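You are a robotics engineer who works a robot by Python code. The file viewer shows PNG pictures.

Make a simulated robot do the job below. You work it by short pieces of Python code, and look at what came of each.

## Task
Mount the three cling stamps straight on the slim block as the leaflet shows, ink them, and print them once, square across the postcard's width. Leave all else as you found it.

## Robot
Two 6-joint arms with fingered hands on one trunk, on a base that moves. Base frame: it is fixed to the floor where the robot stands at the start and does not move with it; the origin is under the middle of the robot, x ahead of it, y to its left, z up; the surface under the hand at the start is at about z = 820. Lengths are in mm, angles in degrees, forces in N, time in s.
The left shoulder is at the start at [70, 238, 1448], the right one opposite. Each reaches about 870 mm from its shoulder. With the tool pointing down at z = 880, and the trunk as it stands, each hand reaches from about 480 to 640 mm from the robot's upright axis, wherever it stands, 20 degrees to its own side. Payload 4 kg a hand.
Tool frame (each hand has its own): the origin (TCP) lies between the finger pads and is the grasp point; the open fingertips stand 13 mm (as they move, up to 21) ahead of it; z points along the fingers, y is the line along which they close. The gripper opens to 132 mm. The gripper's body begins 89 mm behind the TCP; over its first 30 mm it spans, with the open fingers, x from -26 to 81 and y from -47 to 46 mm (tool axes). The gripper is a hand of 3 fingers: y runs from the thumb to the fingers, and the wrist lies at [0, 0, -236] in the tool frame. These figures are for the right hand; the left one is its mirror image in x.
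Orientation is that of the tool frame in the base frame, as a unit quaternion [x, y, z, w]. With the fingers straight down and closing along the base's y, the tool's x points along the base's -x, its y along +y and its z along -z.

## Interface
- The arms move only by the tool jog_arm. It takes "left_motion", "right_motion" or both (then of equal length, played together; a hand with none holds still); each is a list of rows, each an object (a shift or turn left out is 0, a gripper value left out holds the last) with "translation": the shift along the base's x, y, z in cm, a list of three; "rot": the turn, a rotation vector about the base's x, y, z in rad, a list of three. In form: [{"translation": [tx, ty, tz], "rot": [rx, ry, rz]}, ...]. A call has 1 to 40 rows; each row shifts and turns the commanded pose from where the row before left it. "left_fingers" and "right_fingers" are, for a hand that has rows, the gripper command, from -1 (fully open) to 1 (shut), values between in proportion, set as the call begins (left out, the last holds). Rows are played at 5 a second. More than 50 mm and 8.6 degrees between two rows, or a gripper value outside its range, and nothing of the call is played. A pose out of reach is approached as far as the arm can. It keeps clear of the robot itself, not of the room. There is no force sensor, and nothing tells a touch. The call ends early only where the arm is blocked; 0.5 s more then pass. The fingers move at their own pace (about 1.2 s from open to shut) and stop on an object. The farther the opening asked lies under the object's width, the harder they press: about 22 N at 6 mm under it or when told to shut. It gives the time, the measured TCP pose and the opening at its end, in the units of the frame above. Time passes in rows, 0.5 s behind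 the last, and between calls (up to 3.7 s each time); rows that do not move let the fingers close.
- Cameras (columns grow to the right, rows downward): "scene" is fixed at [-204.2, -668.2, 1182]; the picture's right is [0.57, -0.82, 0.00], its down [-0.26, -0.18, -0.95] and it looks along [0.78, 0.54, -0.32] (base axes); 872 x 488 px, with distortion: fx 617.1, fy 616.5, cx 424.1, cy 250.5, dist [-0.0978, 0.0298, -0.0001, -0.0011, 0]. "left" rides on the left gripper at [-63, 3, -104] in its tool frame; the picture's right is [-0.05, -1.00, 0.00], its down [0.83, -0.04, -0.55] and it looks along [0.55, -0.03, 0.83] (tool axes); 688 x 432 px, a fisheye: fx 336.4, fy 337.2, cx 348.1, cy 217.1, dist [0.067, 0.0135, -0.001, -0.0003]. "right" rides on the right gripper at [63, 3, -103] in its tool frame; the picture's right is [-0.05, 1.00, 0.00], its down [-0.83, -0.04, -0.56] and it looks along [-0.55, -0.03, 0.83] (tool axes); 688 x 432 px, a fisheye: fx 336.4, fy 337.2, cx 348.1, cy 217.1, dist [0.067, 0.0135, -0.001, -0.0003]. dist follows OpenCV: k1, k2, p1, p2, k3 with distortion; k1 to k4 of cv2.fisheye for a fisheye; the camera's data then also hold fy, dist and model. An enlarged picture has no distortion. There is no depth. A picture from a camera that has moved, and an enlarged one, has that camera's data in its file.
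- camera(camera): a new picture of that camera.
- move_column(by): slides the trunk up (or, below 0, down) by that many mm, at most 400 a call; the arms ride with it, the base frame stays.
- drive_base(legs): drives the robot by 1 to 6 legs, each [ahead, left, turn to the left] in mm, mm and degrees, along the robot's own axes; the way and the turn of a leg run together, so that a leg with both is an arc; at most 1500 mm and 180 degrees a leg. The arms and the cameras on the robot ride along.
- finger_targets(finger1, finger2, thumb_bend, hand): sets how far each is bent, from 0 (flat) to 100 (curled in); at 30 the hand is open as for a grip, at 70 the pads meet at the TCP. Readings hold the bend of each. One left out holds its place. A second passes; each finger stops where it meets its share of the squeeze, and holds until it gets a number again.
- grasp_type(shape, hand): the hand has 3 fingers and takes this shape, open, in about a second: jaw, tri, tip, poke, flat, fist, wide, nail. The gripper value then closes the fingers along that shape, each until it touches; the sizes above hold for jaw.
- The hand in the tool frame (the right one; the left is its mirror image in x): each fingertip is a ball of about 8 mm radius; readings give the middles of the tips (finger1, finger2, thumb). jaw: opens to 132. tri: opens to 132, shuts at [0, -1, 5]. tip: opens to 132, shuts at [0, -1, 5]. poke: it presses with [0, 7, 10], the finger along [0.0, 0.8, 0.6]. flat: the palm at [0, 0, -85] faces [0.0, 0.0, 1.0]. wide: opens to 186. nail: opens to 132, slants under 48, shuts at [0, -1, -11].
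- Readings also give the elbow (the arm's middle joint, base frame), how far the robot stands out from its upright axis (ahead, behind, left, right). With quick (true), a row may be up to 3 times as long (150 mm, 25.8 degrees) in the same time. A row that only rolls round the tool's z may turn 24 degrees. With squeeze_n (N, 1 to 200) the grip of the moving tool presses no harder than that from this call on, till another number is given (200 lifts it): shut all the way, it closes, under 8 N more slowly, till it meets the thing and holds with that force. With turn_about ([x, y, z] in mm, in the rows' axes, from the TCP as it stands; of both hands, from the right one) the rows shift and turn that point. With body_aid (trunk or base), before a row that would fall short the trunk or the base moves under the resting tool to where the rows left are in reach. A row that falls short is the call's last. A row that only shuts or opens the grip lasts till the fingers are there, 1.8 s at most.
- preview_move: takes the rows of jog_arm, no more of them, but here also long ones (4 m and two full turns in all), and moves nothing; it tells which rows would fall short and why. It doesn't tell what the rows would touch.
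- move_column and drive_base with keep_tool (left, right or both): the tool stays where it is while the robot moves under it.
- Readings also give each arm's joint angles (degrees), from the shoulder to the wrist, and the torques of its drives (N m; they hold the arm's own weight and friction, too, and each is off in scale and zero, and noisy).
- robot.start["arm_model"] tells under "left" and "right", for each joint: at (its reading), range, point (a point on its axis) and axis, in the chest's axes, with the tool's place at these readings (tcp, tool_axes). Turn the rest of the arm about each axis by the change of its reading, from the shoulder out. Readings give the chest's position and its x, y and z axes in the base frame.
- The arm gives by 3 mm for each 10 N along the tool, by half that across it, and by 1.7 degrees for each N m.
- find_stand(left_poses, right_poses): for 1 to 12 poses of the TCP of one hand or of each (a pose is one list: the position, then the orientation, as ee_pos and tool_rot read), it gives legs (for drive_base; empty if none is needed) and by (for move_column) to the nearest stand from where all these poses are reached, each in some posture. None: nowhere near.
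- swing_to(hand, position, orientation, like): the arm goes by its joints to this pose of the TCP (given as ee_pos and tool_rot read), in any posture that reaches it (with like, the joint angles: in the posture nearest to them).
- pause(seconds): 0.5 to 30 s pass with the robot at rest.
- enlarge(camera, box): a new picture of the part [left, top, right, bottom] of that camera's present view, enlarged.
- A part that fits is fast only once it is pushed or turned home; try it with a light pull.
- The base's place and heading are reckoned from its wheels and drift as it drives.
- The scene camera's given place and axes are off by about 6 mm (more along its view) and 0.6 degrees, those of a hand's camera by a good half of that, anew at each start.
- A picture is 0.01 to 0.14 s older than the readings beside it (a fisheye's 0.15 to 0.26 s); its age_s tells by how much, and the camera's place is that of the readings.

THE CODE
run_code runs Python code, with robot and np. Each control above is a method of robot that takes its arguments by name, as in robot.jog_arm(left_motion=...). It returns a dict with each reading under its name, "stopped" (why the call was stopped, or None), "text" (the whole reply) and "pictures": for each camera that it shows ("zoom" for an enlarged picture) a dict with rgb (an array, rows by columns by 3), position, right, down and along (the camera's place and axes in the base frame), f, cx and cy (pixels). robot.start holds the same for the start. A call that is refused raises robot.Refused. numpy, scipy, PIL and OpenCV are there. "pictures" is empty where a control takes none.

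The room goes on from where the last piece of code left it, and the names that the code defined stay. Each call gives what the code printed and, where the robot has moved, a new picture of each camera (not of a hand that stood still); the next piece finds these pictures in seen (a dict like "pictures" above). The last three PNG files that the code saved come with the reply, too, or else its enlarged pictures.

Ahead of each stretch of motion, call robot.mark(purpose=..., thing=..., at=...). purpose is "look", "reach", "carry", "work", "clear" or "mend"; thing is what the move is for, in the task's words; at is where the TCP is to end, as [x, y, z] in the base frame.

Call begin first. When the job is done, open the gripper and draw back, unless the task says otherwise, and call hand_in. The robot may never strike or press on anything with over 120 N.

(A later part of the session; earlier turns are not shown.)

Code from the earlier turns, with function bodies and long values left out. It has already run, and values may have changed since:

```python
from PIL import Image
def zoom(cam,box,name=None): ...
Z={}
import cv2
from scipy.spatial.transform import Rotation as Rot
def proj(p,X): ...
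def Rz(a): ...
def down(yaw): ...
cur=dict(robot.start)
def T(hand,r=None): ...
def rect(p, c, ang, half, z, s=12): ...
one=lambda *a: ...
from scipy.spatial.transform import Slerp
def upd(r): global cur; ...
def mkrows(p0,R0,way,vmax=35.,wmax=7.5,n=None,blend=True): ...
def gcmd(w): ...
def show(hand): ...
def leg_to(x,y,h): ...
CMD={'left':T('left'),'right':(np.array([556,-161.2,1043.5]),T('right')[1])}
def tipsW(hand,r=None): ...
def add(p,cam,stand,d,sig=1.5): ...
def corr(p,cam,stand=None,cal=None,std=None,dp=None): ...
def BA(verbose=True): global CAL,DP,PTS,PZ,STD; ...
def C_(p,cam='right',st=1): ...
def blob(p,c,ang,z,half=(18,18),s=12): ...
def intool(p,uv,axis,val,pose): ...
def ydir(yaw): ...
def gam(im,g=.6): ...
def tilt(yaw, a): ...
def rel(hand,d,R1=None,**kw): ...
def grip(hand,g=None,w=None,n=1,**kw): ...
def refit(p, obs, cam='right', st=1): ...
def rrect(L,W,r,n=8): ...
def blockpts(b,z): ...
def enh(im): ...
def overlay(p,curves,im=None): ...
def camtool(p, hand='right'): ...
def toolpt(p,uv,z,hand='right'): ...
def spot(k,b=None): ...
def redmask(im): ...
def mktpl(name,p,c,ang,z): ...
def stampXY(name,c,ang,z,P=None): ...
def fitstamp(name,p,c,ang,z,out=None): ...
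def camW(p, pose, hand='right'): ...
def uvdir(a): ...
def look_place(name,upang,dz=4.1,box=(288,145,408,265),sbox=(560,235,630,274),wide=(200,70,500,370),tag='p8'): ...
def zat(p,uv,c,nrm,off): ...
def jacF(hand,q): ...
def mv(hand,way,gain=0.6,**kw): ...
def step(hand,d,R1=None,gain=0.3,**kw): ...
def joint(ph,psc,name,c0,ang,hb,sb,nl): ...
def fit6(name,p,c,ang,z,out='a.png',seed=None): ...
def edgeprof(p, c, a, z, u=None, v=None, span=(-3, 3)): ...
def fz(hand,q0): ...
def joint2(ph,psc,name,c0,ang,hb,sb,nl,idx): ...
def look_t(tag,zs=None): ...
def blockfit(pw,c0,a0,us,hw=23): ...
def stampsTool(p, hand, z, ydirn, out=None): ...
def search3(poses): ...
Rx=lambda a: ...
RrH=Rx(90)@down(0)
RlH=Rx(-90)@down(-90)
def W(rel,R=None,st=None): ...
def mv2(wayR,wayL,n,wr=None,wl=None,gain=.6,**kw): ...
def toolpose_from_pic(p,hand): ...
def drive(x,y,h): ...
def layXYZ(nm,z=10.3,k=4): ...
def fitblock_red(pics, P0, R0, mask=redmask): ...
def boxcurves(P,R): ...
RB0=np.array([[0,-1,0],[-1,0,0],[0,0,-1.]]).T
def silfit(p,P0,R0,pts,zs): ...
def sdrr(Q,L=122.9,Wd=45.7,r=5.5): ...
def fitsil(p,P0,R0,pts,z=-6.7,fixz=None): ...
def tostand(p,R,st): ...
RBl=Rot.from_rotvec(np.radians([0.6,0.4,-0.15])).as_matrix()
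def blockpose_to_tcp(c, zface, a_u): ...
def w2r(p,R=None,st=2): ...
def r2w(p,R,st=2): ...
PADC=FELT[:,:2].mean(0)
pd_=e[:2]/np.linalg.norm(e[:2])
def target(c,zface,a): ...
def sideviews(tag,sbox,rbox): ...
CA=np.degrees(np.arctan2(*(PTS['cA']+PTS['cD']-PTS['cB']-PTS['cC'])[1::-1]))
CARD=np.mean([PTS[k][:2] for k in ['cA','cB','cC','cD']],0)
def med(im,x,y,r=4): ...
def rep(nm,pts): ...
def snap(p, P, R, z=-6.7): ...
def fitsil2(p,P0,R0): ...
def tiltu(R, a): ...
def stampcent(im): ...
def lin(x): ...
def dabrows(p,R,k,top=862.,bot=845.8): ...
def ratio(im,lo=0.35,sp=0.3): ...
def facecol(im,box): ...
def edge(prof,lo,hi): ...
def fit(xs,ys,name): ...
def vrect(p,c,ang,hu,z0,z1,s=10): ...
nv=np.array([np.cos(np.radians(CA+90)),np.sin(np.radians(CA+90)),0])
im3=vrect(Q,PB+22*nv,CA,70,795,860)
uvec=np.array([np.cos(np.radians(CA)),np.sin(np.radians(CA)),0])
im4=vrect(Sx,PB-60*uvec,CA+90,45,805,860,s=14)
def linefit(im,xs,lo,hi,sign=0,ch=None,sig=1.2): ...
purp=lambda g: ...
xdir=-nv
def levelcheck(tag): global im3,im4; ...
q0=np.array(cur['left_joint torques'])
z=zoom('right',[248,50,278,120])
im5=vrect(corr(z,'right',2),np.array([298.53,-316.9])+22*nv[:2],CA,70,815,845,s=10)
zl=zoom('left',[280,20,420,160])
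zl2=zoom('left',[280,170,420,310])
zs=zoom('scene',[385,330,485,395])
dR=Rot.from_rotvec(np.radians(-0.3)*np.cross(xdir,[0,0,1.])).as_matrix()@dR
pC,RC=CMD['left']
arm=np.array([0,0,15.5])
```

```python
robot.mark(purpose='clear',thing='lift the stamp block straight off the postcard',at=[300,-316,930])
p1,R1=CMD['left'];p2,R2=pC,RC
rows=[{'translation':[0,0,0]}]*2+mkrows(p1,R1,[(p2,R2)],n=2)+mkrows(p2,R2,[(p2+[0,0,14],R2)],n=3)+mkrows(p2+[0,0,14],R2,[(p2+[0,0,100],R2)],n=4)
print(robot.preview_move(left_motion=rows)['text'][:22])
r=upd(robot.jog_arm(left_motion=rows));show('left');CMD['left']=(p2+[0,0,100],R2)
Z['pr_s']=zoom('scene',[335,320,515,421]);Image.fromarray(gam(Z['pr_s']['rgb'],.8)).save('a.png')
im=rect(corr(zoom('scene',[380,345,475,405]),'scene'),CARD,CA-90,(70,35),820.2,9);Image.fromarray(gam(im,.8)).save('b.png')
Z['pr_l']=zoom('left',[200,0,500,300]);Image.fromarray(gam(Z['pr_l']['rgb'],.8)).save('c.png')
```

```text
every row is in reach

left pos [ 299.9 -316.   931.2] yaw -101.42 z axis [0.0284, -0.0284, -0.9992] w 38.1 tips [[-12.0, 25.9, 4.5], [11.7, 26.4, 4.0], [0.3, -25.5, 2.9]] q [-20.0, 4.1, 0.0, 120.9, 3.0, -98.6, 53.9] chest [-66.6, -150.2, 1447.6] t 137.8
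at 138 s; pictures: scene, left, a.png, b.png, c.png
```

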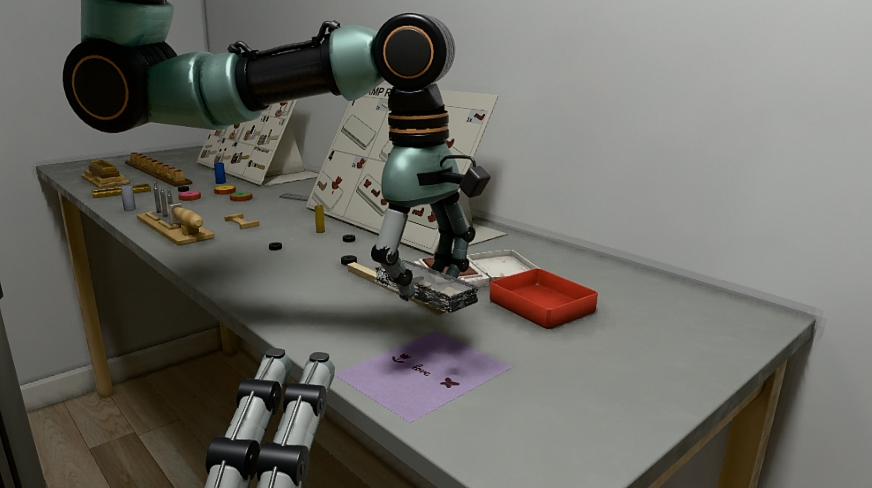

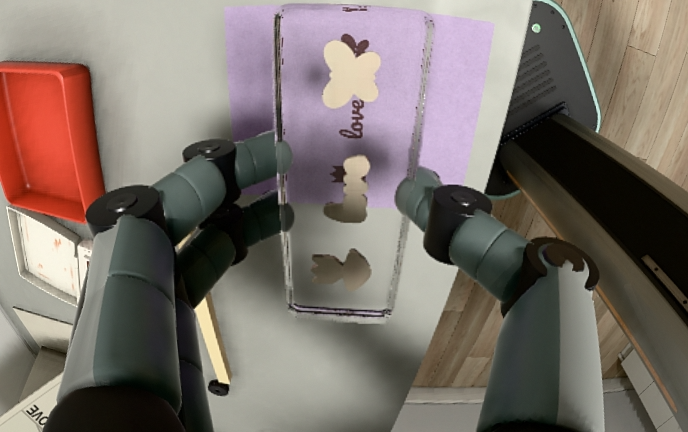

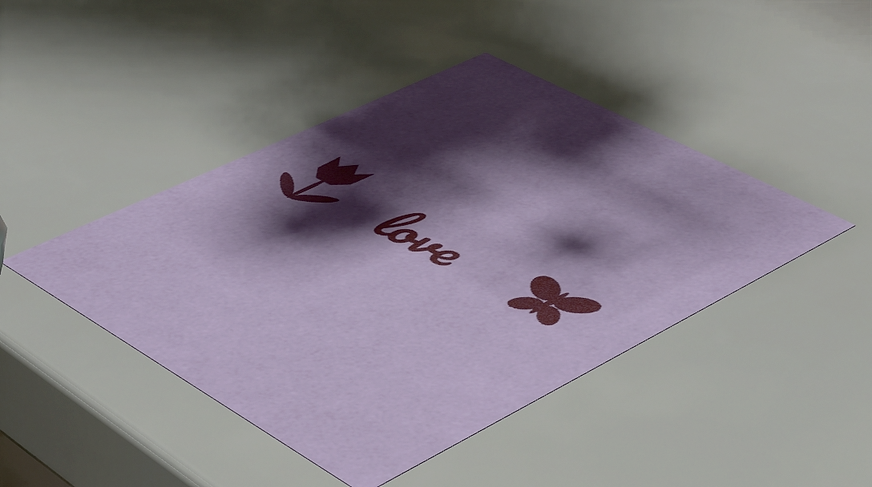

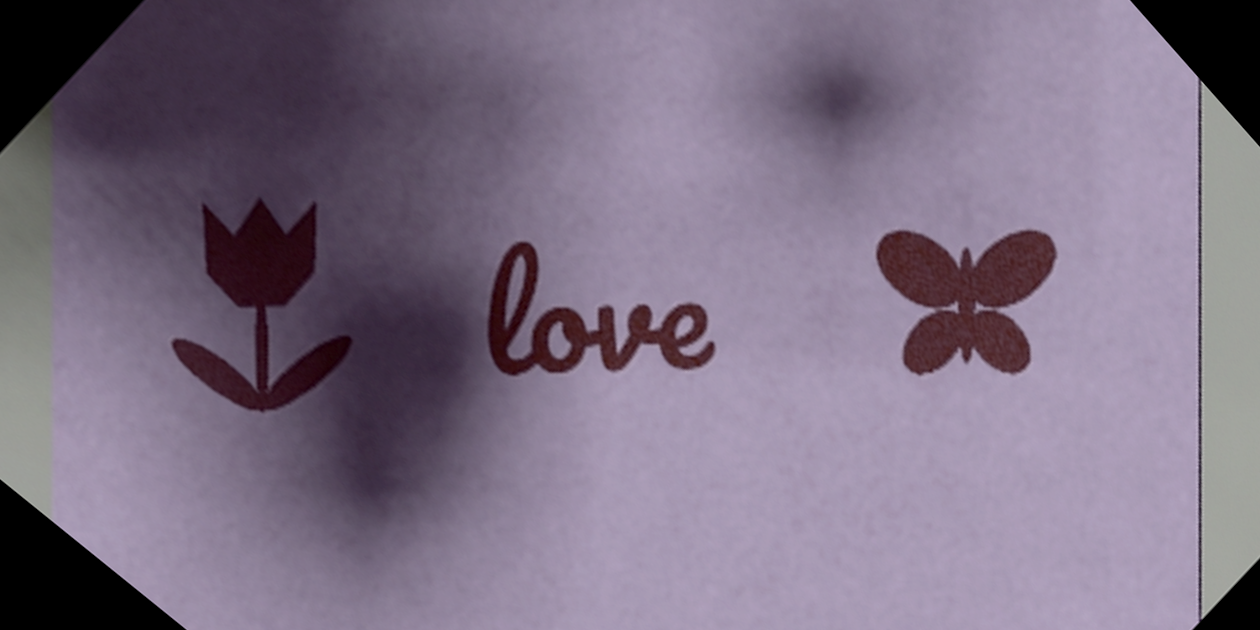

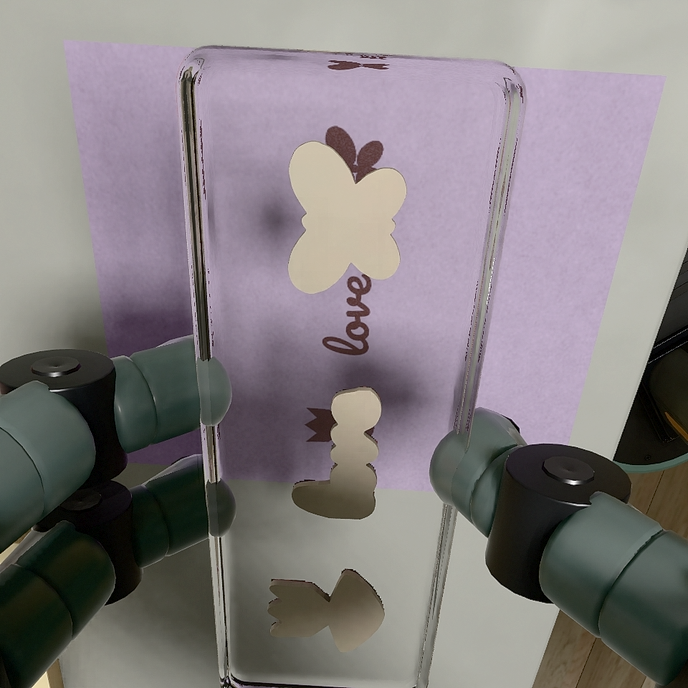

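```python
for n in ['RrH','RlH','PBr','RB0','PBl','RBl','PICK','BLK0','STN','STD']:
    print(n,globals().get(n))
print(cur['robot x, y, heading'],cur['stands out'],cur['trunk travel left (down, up)'],T('right'),CMD.get('right'))
```

```text
RrH [[-1.  0.  0.]
 [ 0.  0.  1.]
 [ 0.  1. -0.]]
RlH [[-0.  1.  0.]
 [ 0.  0. -1.]
 [-1. -0. -0.]]
PBr [-1.17 -2.26  6.81]
RB0 [[ 0. -1.  0.]
 [-1.  0.  0.]
 [ 0.  0. -1.]]
PBl [0.6 0.  4.4]
RBl [[ 1.    0.    0.01]
 [-0.    1.   -0.01]
 [-0.01  0.01  1.  ]]
PICK (array([ 727.22, -391.75,  835.75]), array([[-0.99,  0.1 , -0.  ],
       [ 0.1 ,  0.99,  0.  ],
       [ 0.  ,  0.  , -1.  ]]))
BLK0 {'c': array([ 727.73, -391.97]), 'a': 84.29}
STN (-68.5, -149.5, -63.2)
STD {1: array([0., 0., 0.]), 0: array([-0.79,  0.91, -0.26]), 2: array([ 0.08,  0.24, -0.44])}
[-67.6, -144.2, -63.2] [387.0, 270.0, 316.0, 374.0] [-894.0, 46.0] (array([ -21. , -461.8,  944.1]), array([[-0.45,  0.  ,  0.89],
       [ 0.89, -0.  ,  0.45],
       [ 0.  ,  1.  , -0.  ]])) (array([ -20.64, -461.73,  945.42]), array([[-0.45,  0.  ,  0.89],
       [ 0.89, -0.  ,  0.45],
       [ 0.  ,  1.  , -0.  ]]))
at 138 s; pictures: none, as the robot has not moved
```

```python
st0=cur['robot x, y, heading']
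HOME=np.array([721.,-393.5,835.8]);RHOME=down(-9.)
def asif(p,R,st):
    rel=Rz(-st[2])@(np.array(p,float)-[st[0],st[1],0]);return W(rel,Rz(-st[2])@R,st0)
def prevway(hand,way):
    p,R=CMD[hand];rows=mkrows(p,R,way,vmax=45,wmax=8);
    return robot.preview_move(**{hand+'_motion':rows[:40]})['text'],len(rows)
for st in [(145,-95,8),(150,-100,0),(130,-100,15),(110,-95,25),(160,-80,0)]:
    rel=Rz(-st[2])@(HOME-[st[0],st[1],0])
    way=[W((420,-8,1000),RrH),asif(HOME+[-30,10,70],RHOME,st),asif(HOME,RHOME,st)]
    t,n=prevway('right',way);print(st,rel.round(),'edge',round(275-(st[0]*.97-st[1]*.24)),'leg',round(np.hypot(st[0]-205,st[1]+531)),n,t[:260].replace('\n',' | '))
print(prevway('left',[W((420,5,1000),RlH)]))
```

```text
(145, -95, 8) [ 529. -376.  836.] edge 112 leg 440 18 every row is in reach | right fingertips at the last pose, as now bent (base frame): [[-95.0, -761.0, 830.0], [-91.0, -785.0, 830.0], [-240.0, -799.0, 831.0]]
(150, -100, 0) [ 571. -294.  836.] edge 106 leg 434 18 every row is in reach | right fingertips at the last pose, as now bent (base frame): [[-7.0, -752.0, 829.0], [0.0, -775.0, 829.0], [-146.0, -809.0, 830.0]]
(130, -100, 15) [ 495. -436.  836.] edge 125 leg 437 18 every row is in reach | right fingertips at the last pose, as now bent (base frame): [[-161.0, -766.0, 829.0], [-160.0, -790.0, 829.0], [-311.0, -786.0, 830.0]]
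(110, -95, 25) [ 428. -529.  836.] edge 146 leg 446 19 every row is in reach | right fingertips at the last pose, as now bent (base frame): [[-273.0, -761.0, 829.0], [-276.0, -785.0, 829.0], [-424.0, -755.0, 830.0]]
(160, -80, 0) [ 561. -314.  836.] edge 101 leg 453 18 every row is in reach | right fingertips at the last pose, as now bent (base frame): [[-29.0, -752.0, 829.0], [-22.0, -775.0, 829.0], [-168.0, -809.0, 830.0]]
('every row is in reach\nleft fingertips at the last pose, as now bent (base frame): [[134.0, -541.0, 1011.0], [135.0, -541.0, 987.0], [112.0, -494.0, 999.0]]', 14)
at 138 s; pictures: scene
```

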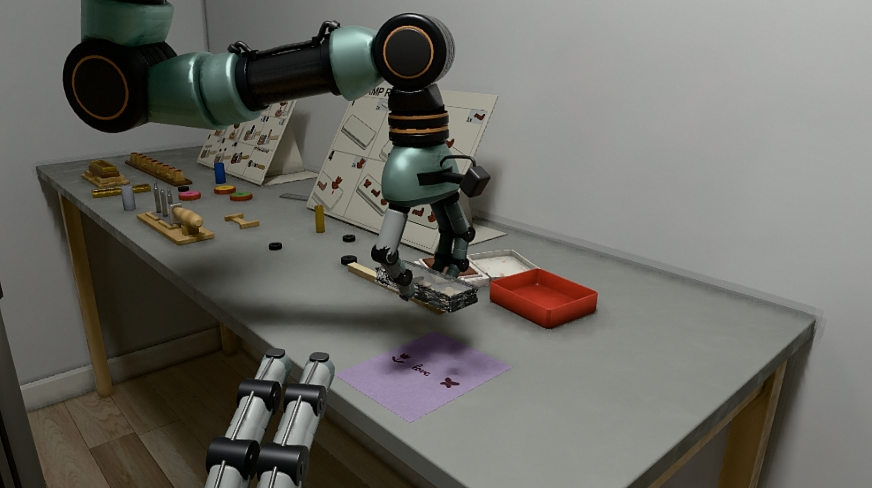

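```python
st=(127,-88,12)
way=[W((420,-8,1000),RrH),asif(HOME+[-30,10,70],RHOME,st),asif(HOME+[8,0,-3],RHOME,st)]
print(prevway('right',way)[0][:22])
robot.mark(purpose='carry',thing='stamp block back toward its place on the table',at=[float(x) for x in W((319,250,931),st=st).round()])
drive(*st)
CMD['left']=T('left');CMD['right']=T('right')
print(cur['stands out'])
```

```text
every row is in reach

[162.63809944123307, 144.9489908824933, 75.2] [122.9, -96.6, 12.1] None
left pos [377.6 217.1 929.3] yaw -26.0 z axis [0.0331, 0.019, -0.9993] w 38.1 tips [[-12.0, 25.9, 4.5], [11.7, 26.4, 4.0], [0.3, -25.5, 2.9]] q [-19.9, 4.0, 0.0, 120.8, 3.0, -98.6, 53.8] chest [123.2, -95.2, 1447.0] t 141.7
 cmd [382.82 215.34 930.56]
right pos [ 435.5 -130.3  943.9] yaw 6.0 z axis [-0.2081, 0.9781, -0.0014] w 131.8 tips [[12.1, 73.6, 5.2], [-12.6, 74.7, 5.3], [-0.5, -75.7, 4.0]] q [-10.1, 12.2, 0.0, 68.3, 101.3, -94.4, -121.3] chest [123.2, -95.2, 1447.0] t 141.7
 cmd [ 441.95 -131.75  945.42]
[387.0, 271.0, 316.0, 375.0]
at 142 s; pictures: scene, right, left
```

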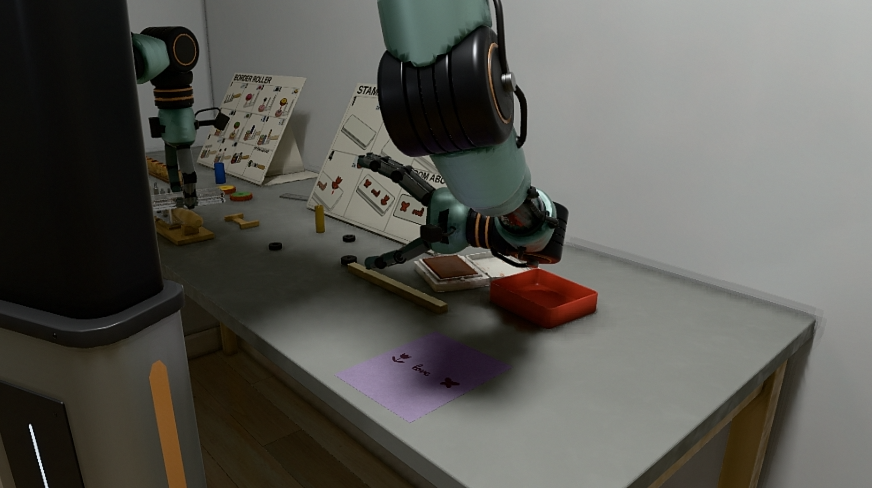

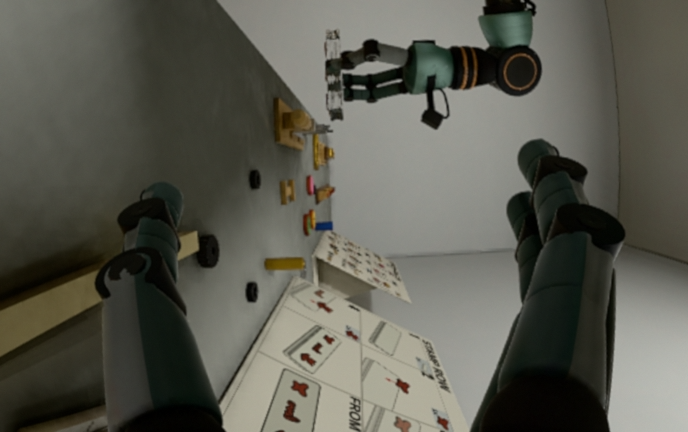

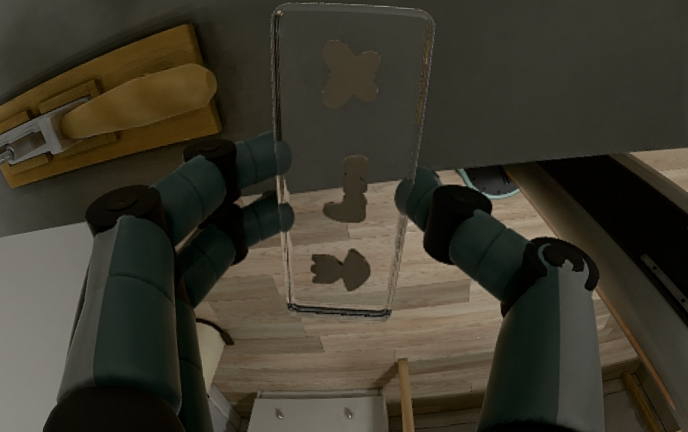

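```python
ch=cur['chest position'];ST=(ch[0]-5.4*np.cos(np.radians(12.1)),ch[1]-5.4*np.sin(np.radians(12.1)),12.1)
pL,RL=W((420,5,1000),RlH,ST);pR,RR=W((420,-66,1000),RrH,ST)
robot.mark(purpose='carry',thing='stamp block to the right hand, to turn it stamps up',at=[float(x) for x in pL.round()])
mv2([(pR,RR)],[(pL,RL)],n=16)
Z['g1r']=robot.camera(camera='right')['pictures']['right'];Z['g1l']=robot.camera(camera='left')['pictures']['left']
```

```text
right pos [ 543.8  -72.3 1001.6] yaw -12.47 z axis [-0.2067, 0.9784, -0.0041] w 131.8 tips [[12.1, 73.6, 5.2], [-12.6, 74.7, 5.3], [-0.5, -75.7, 4.0]] q [4.6, 7.8, 0.0, 66.1, 97.0, -93.0, -109.1] chest [127.5, -94.2, 1448.1] t 145.4
 err [1.38 0.53 1.6 ] [-0.25  0.05 -0.17]
left pos [ 528.    -2.6 1000.3] yaw -77.78 z axis [0.2118, -0.9773, 0.0029] w 38.1 tips [[-12.0, 25.9, 4.5], [11.7, 26.4, 4.0], [0.1, -25.4, 3.3]] q [4.4, 0.6, 0.0, 66.7, 90.7, -90.1, -19.0] chest [127.5, -94.2, 1448.1] t 145.4
 err [0.46 0.8  0.3 ] [-0.18  0.04  0.12]
at 145 s; pictures: scene, right, left
```

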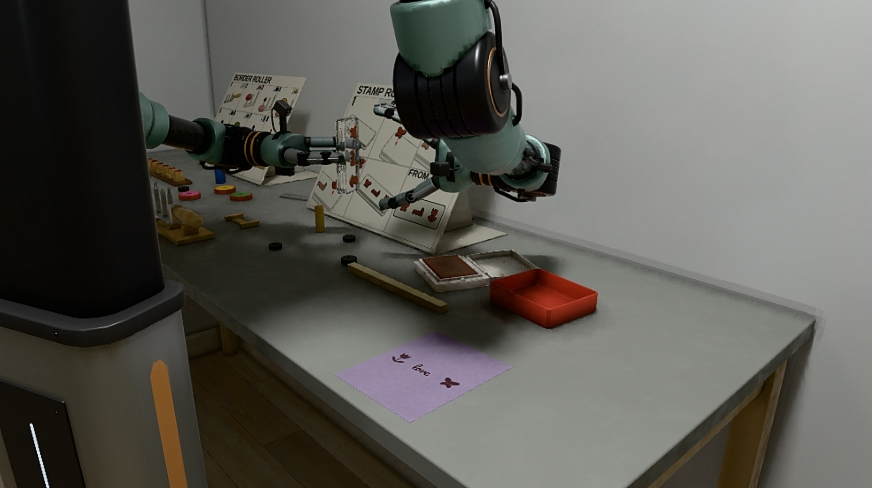

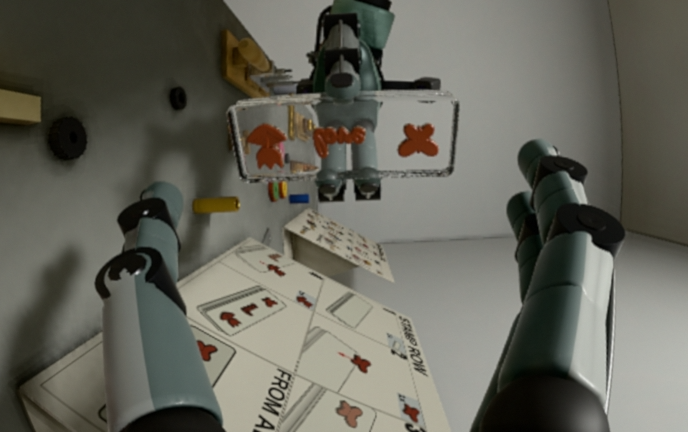

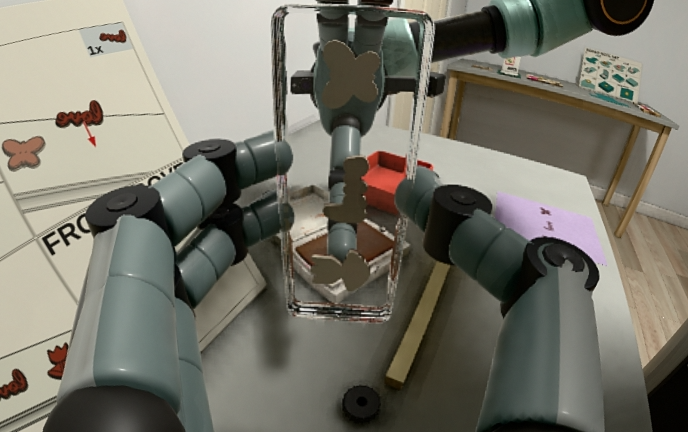

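```python
Z['g1z']=zoom('right',[215,10,475,270])
pr,Rr0=T('right');pl,Rl0=T('left')
P0=Rr0.T@(pl+Rl0@np.array([0.86,-0.5,3.8])-pr);R0=Rr0.T@Rl0@RBl
print('predicted',P0,np.degrees(Rot.from_matrix(R0@RB0.T).as_rotvec()))
C=camtool(Z['g1z'],'right')
P1,R1=fitblock_red([C],P0,R0)
print('fit',P1,np.degrees(Rot.from_matrix(R1@RB0.T).as_rotvec()))
def drawbox(pic,P,R,g=.8):
    im=gam(pic['rgb'],g).copy()
    for X,col in boxcurves(P,R):
        cv2.polylines(im,[(proj(pic,X)*16).round().astype(np.int32)],True,col,1,cv2.LINE_AA,4)
    return im
Image.fromarray(np.hstack([drawbox(C,P0,R0),drawbox(C,P1,R1)])).save('a.png')
Image.fromarray(gam(rect(dict(C,position=R1.T@(C['position']-P1),right=R1.T@C['right'],down=R1.T@C['down'],along=R1.T@C['along']),[0,0],90,(68,28),10.3,9),.8)).save('b.png')
```

```text
predicted [ 1.53 -1.88 67.66] [-0.47 -0.3   0.12]
block fit [-3.68 -0.58  2.52  1.54  0.47  0.34  0.26] 3 inl 0.64
fit [-2.15 -2.46 70.18] [-0.94 -1.84 -0.21]
at 145 s; pictures: a.png, b.png
```

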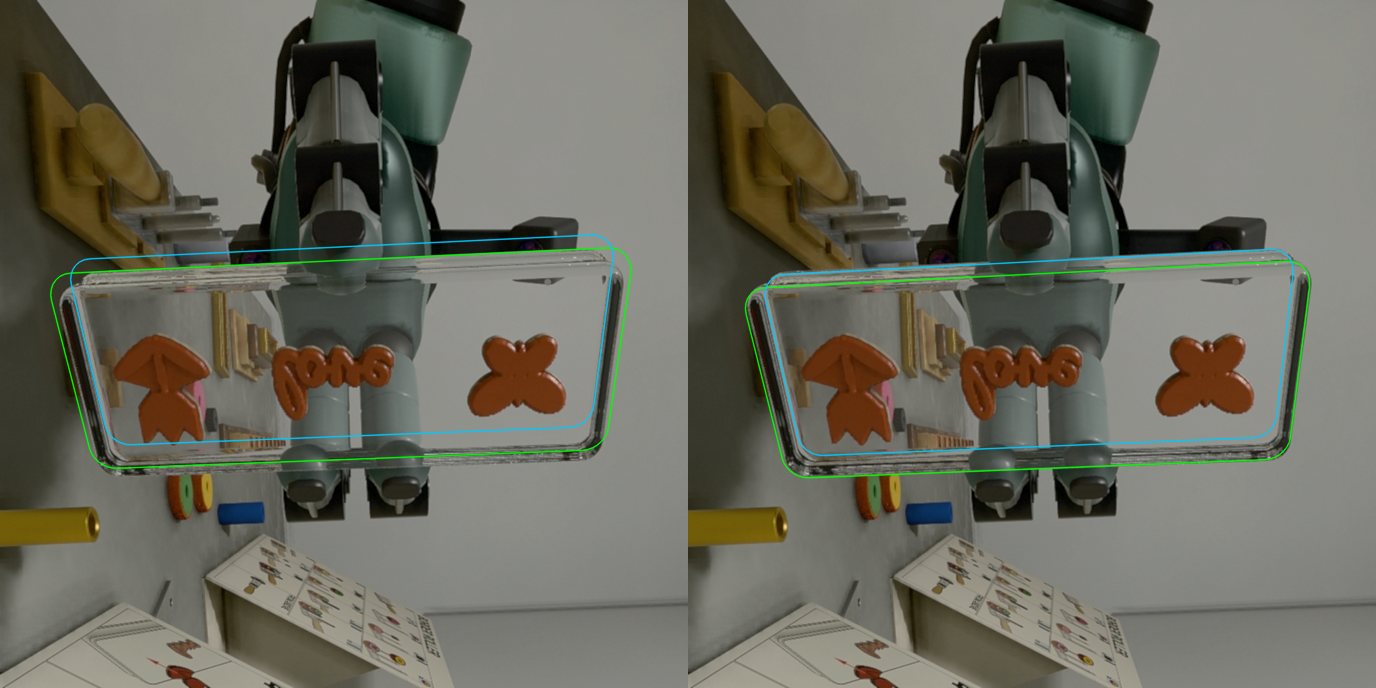

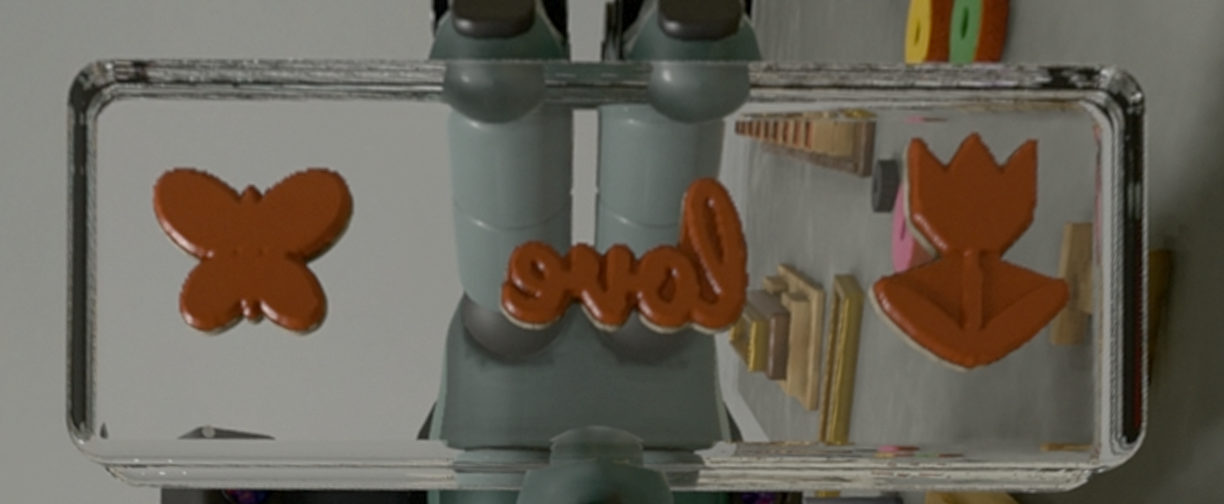

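```python
rv=Rot.from_matrix(R1@RB0.T).as_rotvec()*0.8;dRt=Rot.from_rotvec(rv).as_matrix()
dt=P1-dRt@np.array([-0.8,-1.3,6.0]);print(dt)
pC,RC=CMD['right'];pT,RT=pC+RC@dt,RC@dRt
robot.mark(purpose='reach',thing='stamp block by its grooved ends',at=[float(x) for x in pT.round()])
mv('right',[(pC+RC@np.array([dt[0],dt[1],25]),RT),(pT,RT)],n=6)
Z['g2z']=zoom('right',[150,30,550,430]);C=camtool(Z['g2z'],'right')
P2,R2=fitblock_red([C],np.array([-0.8,-1.3,6.0]),RB0)
print('fit',P2,np.degrees(Rot.from_matrix(R2@RB0.T).as_rotvec()))
Image.fromarray(drawbox(C,P2,R2)).save('a.png')
Z['g2s']=zoom('scene',[290,95,440,215]);Image.fromarray(gam(Z['g2s']['rgb'],.7)).save('b.png')
Z['g2l']=zoom('left',[170,0,530,360]);Image.fromarray(gam(Z['g2l']['rgb'],.8)).save('c.png')
```

```text
[-1.2  -1.24 64.19]
right pos [533.4  -8.3 999.3] yaw -160.61 z axis [-0.1858, 0.9825, 0.0115] w 131.8 tips [[12.1, 73.6, 5.2], [-12.6, 74.7, 5.3], [-0.5, -75.7, 4.0]] q [4.1, 0.0, 0.0, 66.6, 91.1, -89.0, -109.4] chest [125.8, -93.8, 1448.1] t 146.8
 err [ 2.32  1.18 -0.26] [0.01 0.21 0.19]
block fit [ 1.35 -0.67  2.21  0.26  0.1  -0.06  0.29] 3 inl 0.66
fit [ 0.55 -1.97  8.21] [-0.1  -0.26  0.06]
at 147 s; pictures: scene, right, left, a.png, b.png, c.png
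```

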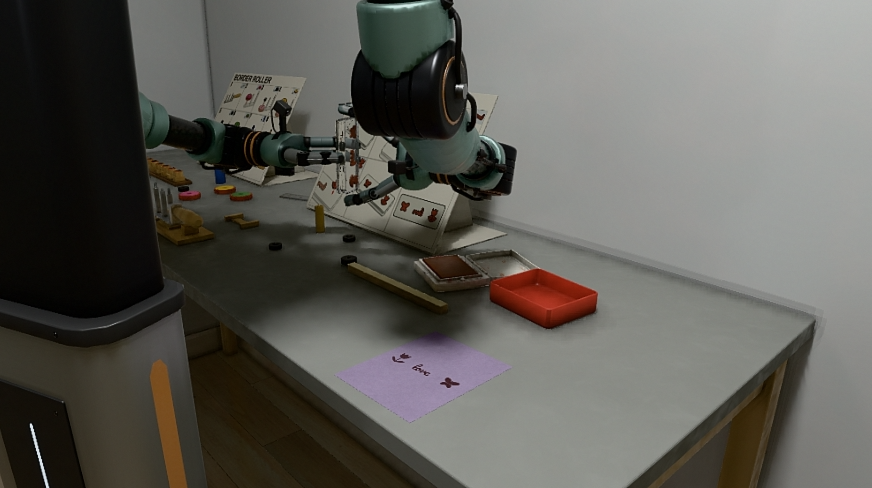

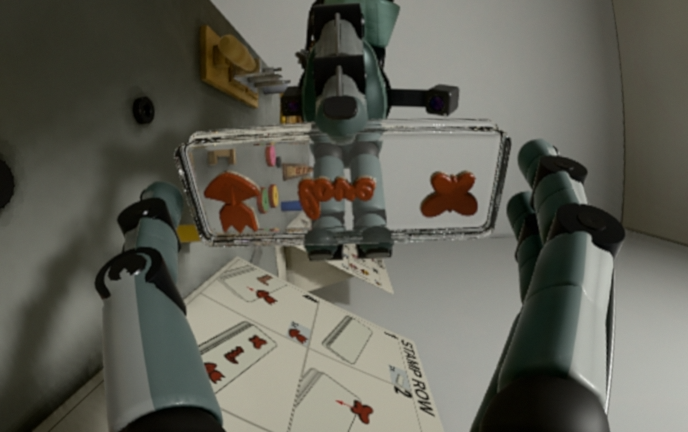

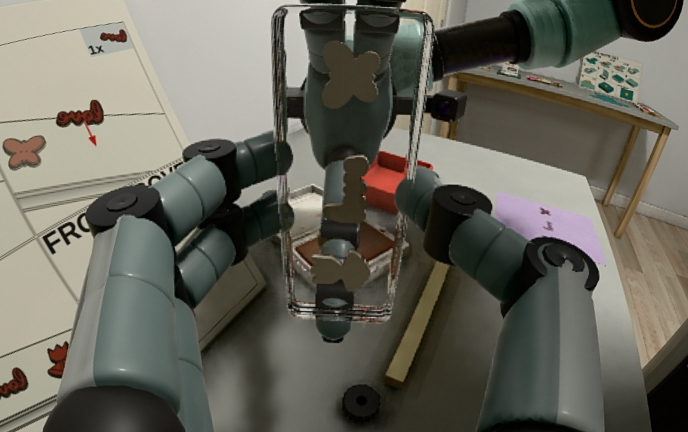

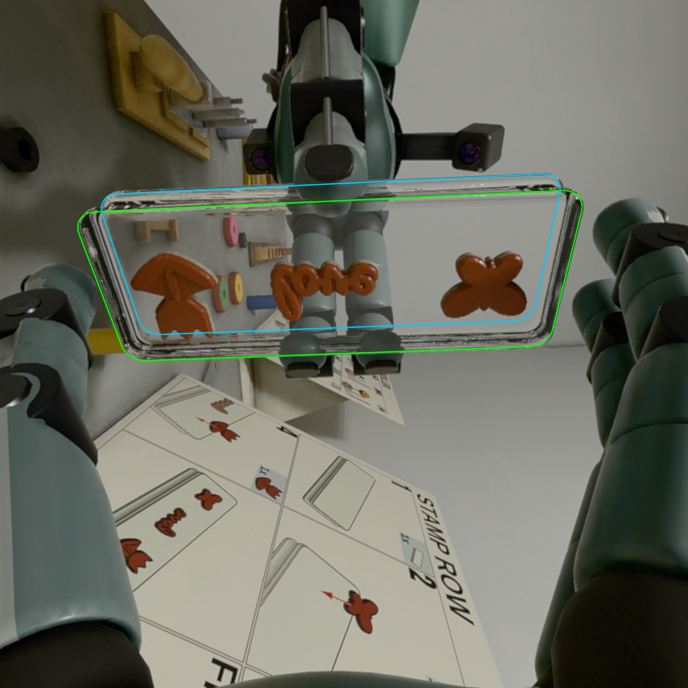

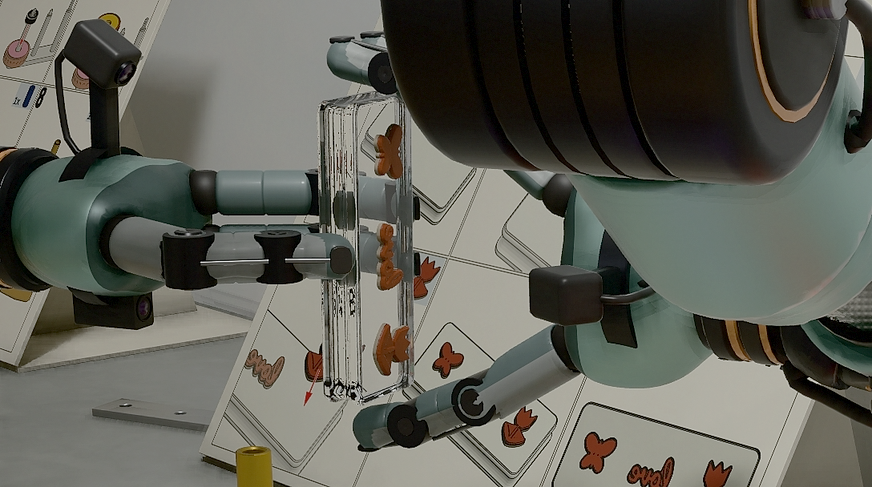

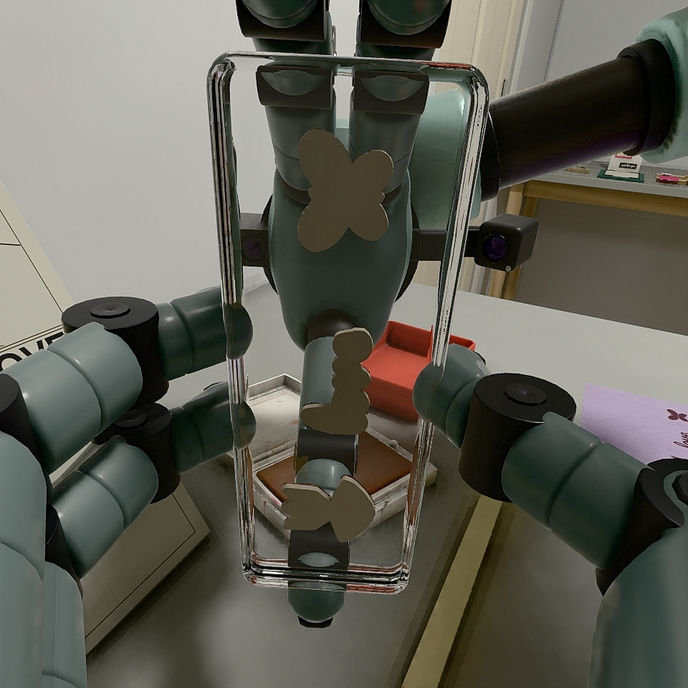

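```python
step('right',CMD['right'][1]@np.array([1.0,-0.2,1.9]),gain=0,n=2)
grip('right',g=1,n=3,squeeze_n=20)
Z['g3z']=zoom('right',[150,30,550,430]);C=camtool(Z['g3z'],'right')
P3,R3=fitblock_red([C],np.array([-0.8,-1.3,6.0]),RB0)
print('fit',P3,np.degrees(Rot.from_matrix(R3@RB0.T).as_rotvec()),cur['left_width'])
Image.fromarray(drawbox(C,P3,R3)).save('a.png')
Z['g3s']=zoom('scene',[300,98,420,210]);Image.fromarray(gam(Z['g3s']['rgb'],.7)).save('b.png')
```

```text
right pos [530.9  -7.  999.8] yaw -167.48 z axis [-0.1872, 0.9822, 0.0114] w 131.8 tips [[12.1, 73.6, 5.2], [-12.6, 74.7, 5.3], [-0.5, -75.7, 4.0]] q [3.8, -0.2, 0.0, 67.0, 90.9, -88.9, -109.3] chest [125.8, -94.0, 1448.1] t 147.5
 err [-0.24  0.09  0.57] [0.01 0.   0.16]
right pos [531.   -7.2 999.3] yaw -160.61 z axis [-0.1858, 0.9825, 0.0115] w 117.5 tips [[12.0, 64.9, 6.5], [-11.6, 65.0, 6.5], [-0.1, -66.1, 4.8]] q [3.8, -0.2, 0.0, 66.9, 90.9, -88.9, -109.4] chest [125.8, -94.1, 1448.1] t 149.0
block fit [-1.07  0.34 -2.8   0.94  0.18  0.09  0.3 ] 3 inl 0.65
fit [-1.87 -0.96  3.2 ] [-0.18 -0.94 -0.09] 38.1
at 149 s; pictures: scene, right, left, a.png, b.png
```

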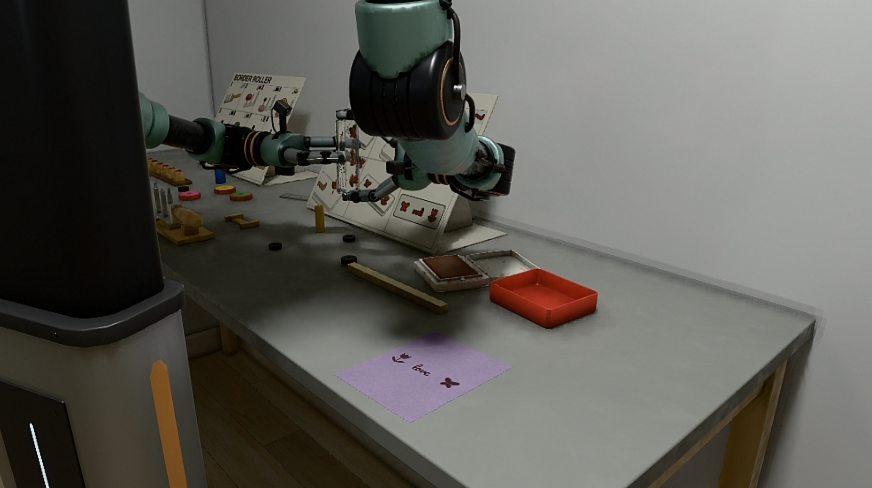

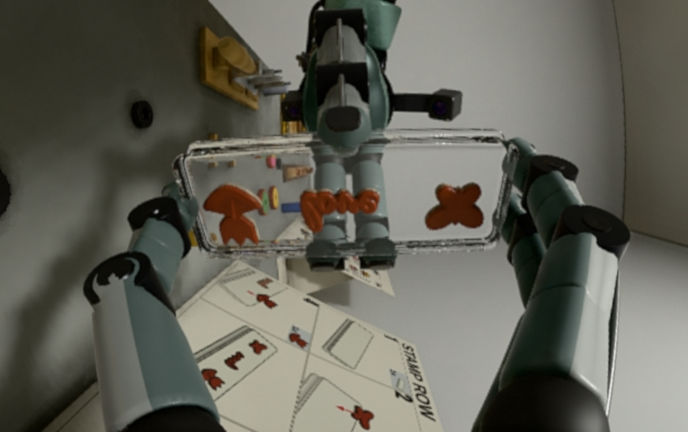

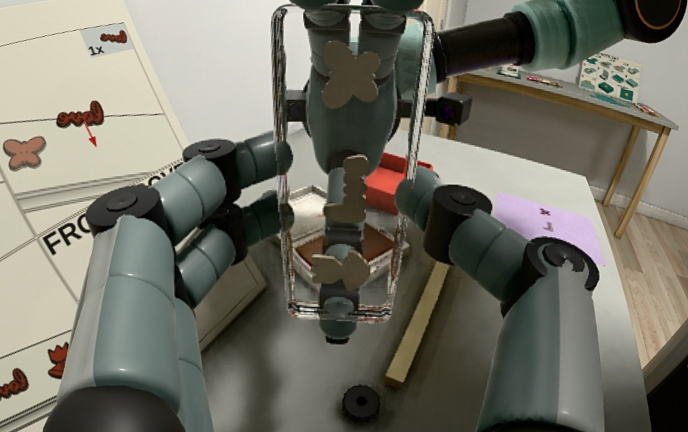

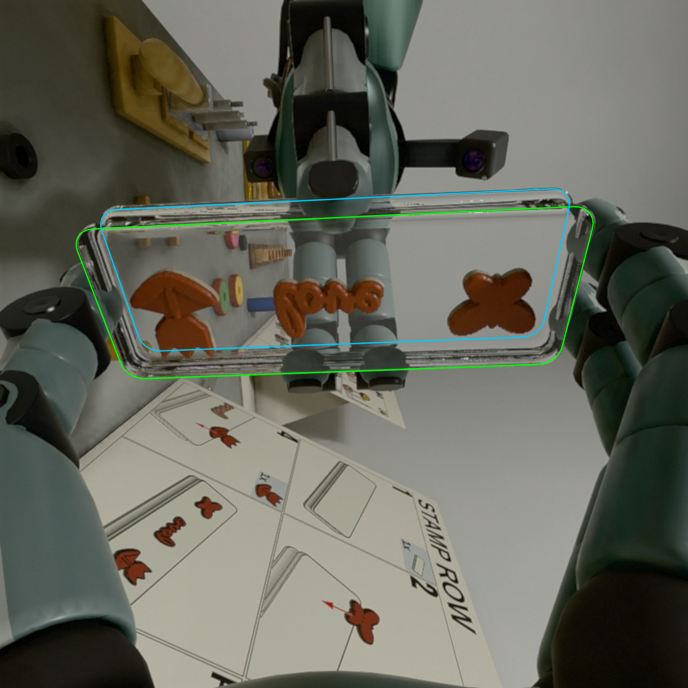

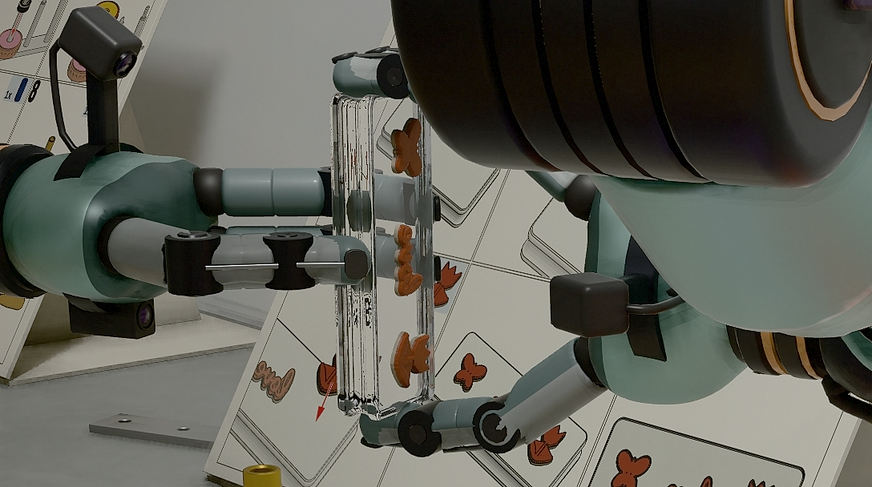

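```python
print(T('left')[0])
pL2,RL2=W((390,170,1030),RlH,ST)
robot.mark(purpose='clear',thing='left hand lets go of the stamp block',at=[float(x) for x in pL2.round()])
pC,RC=CMD['left']
rows=[{'translation':[0,0,0]}]*3+mkrows(pC,RC,[(pC+RC@np.array([0,0,-40]),RC),(pL2,RL2)],n=6)
print(robot.preview_move(left_motion=rows)['text'][:22])
r=upd(robot.jog_arm(left_motion=rows,left_fingers=gcmd(72)));show('left');show('right');CMD['left']=(pL2,RL2)
Z['g4z']=zoom('right',[150,30,550,430]);C=camtool(Z['g4z'],'right')
P4,R4=fitblock_red([C],P3,R3)
print('fit',P4,np.degrees(Rot.from_matrix(R4@RB0.T).as_rotvec()))
Image.fromarray(drawbox(C,P4,R4)).save('a.png')
Z['g4s']=zoom('scene',[300,98,420,210]);Image.fromarray(gam(Z['g4s']['rgb'],.7)).save('b.png')
Z['g4l']=zoom('left',[250,0,450,200]);Image.fromarray(gam(Z['g4l']['rgb'],.8)).save('c.png')
```

```text
[528.2  -2.3 999.9]
every row is in reach

left pos [ 463.5  152.9 1028.7] yaw -77.71 z axis [0.2128, -0.9771, 0.002] w 71.4 tips [[-11.5, 44.0, 5.0], [12.0, 43.6, 4.4], [0.1, -45.1, 4.0]] q [-1.5, 22.5, 0.0, 72.5, 111.7, -96.5, -17.7] chest [125.5, -93.5, 1448.1] t 153.0
right pos [530.9  -6.6 999.6] yaw -167.48 z axis [-0.1872, 0.9822, 0.0114] w 117.0 tips [[12.0, 64.9, 6.5], [-11.6, 65.0, 6.5], [-0.1, -66.1, 4.8]] q [3.8, -0.2, 0.0, 66.9, 90.9, -88.9, -109.4] chest [125.5, -93.5, 1448.1] t 153.0
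block fit [ 0.09 -0.06 -0.04 -0.19 -0.1   0.03  0.31] 3 inl 0.67
fit [-1.78 -1.01  3.16] [-0.08 -0.76 -0.11]
at 153 s; pictures: scene, left, a.png, b.png, c.png
```

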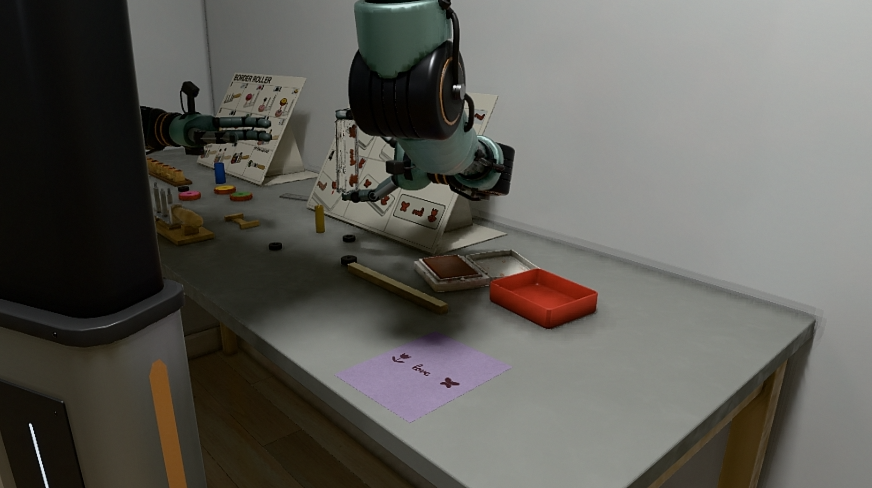

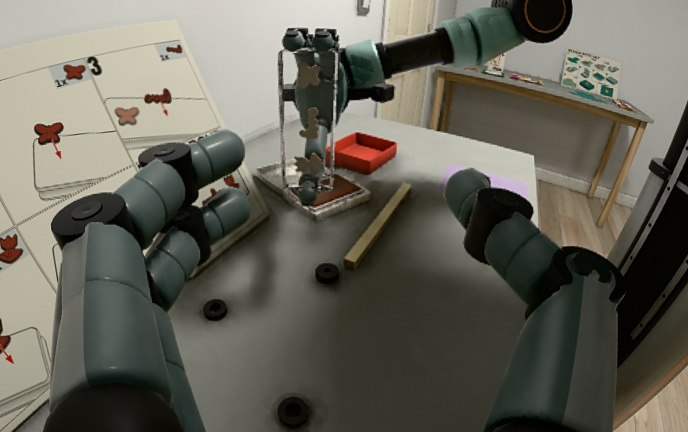

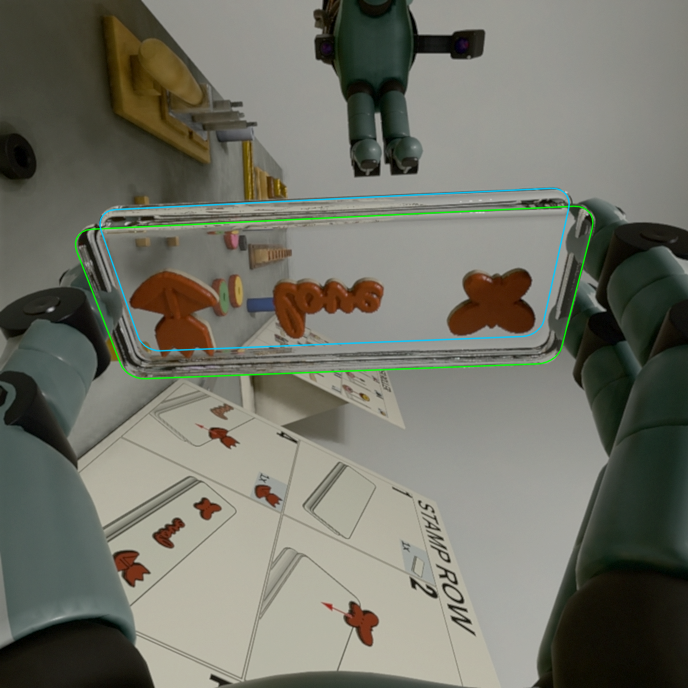

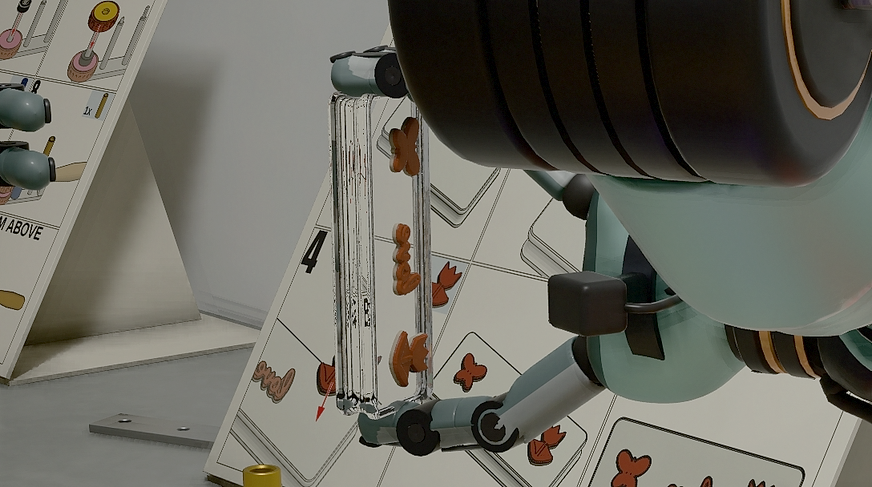

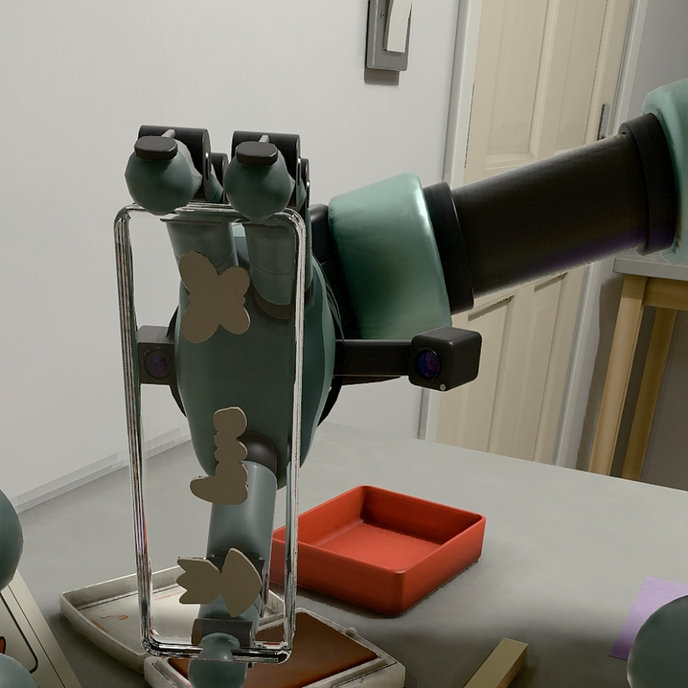

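```python
Lw=corr(seen['left'],'left')
im=gam(Lw['rgb'],.8).copy()
for k in ['cA','cB','cC','cD']:
    uv=proj(Lw,PTS[k])[0];cv2.circle(im,(int(round(uv[0])),int(round(uv[1]))),2,(0,255,0),-1)
pv=np.array([-pd_[1],pd_[0]])
for a in (-1,1):
    for b in (-1,1):
        X=np.r_[PADC[:2]+a*45.3*pd_[:2]+b*30.4*pv,839.3];uv=proj(Lw,X)[0];cv2.circle(im,(int(round(uv[0])),int(round(uv[1]))),1,(0,255,0),-1)
Image.fromarray(im[110:260,230:560]).resize((1320,600),Image.BICUBIC).save('a.png')
dRb=R4@RB0.T                      # block's turn in the hand
RH=RHOME@dRb.T
pH=np.array([721.,-393.5,828.1])-RH@P4
print(pH)
pC,RC=CMD['right'];mid=Slerp([0,1],Rot.from_matrix([RC,RH]))(0.45).as_matrix()
way=[(np.array([585.,-175,975]),mid),(pH+[-22,10,68],RH),(pH+[-3,0,22],RH)]
print(prevway('right',way))
```

```text
[ 719.44 -392.22  831.28]
('every row is in reach\nright fingertips at the last pose, as now bent (base frame): [[714.0, -327.0, 848.0], [738.0, -330.0, 847.0], [705.0, -458.0, 849.0]]', 14)
at 153 s; pictures: scene, a.png
```

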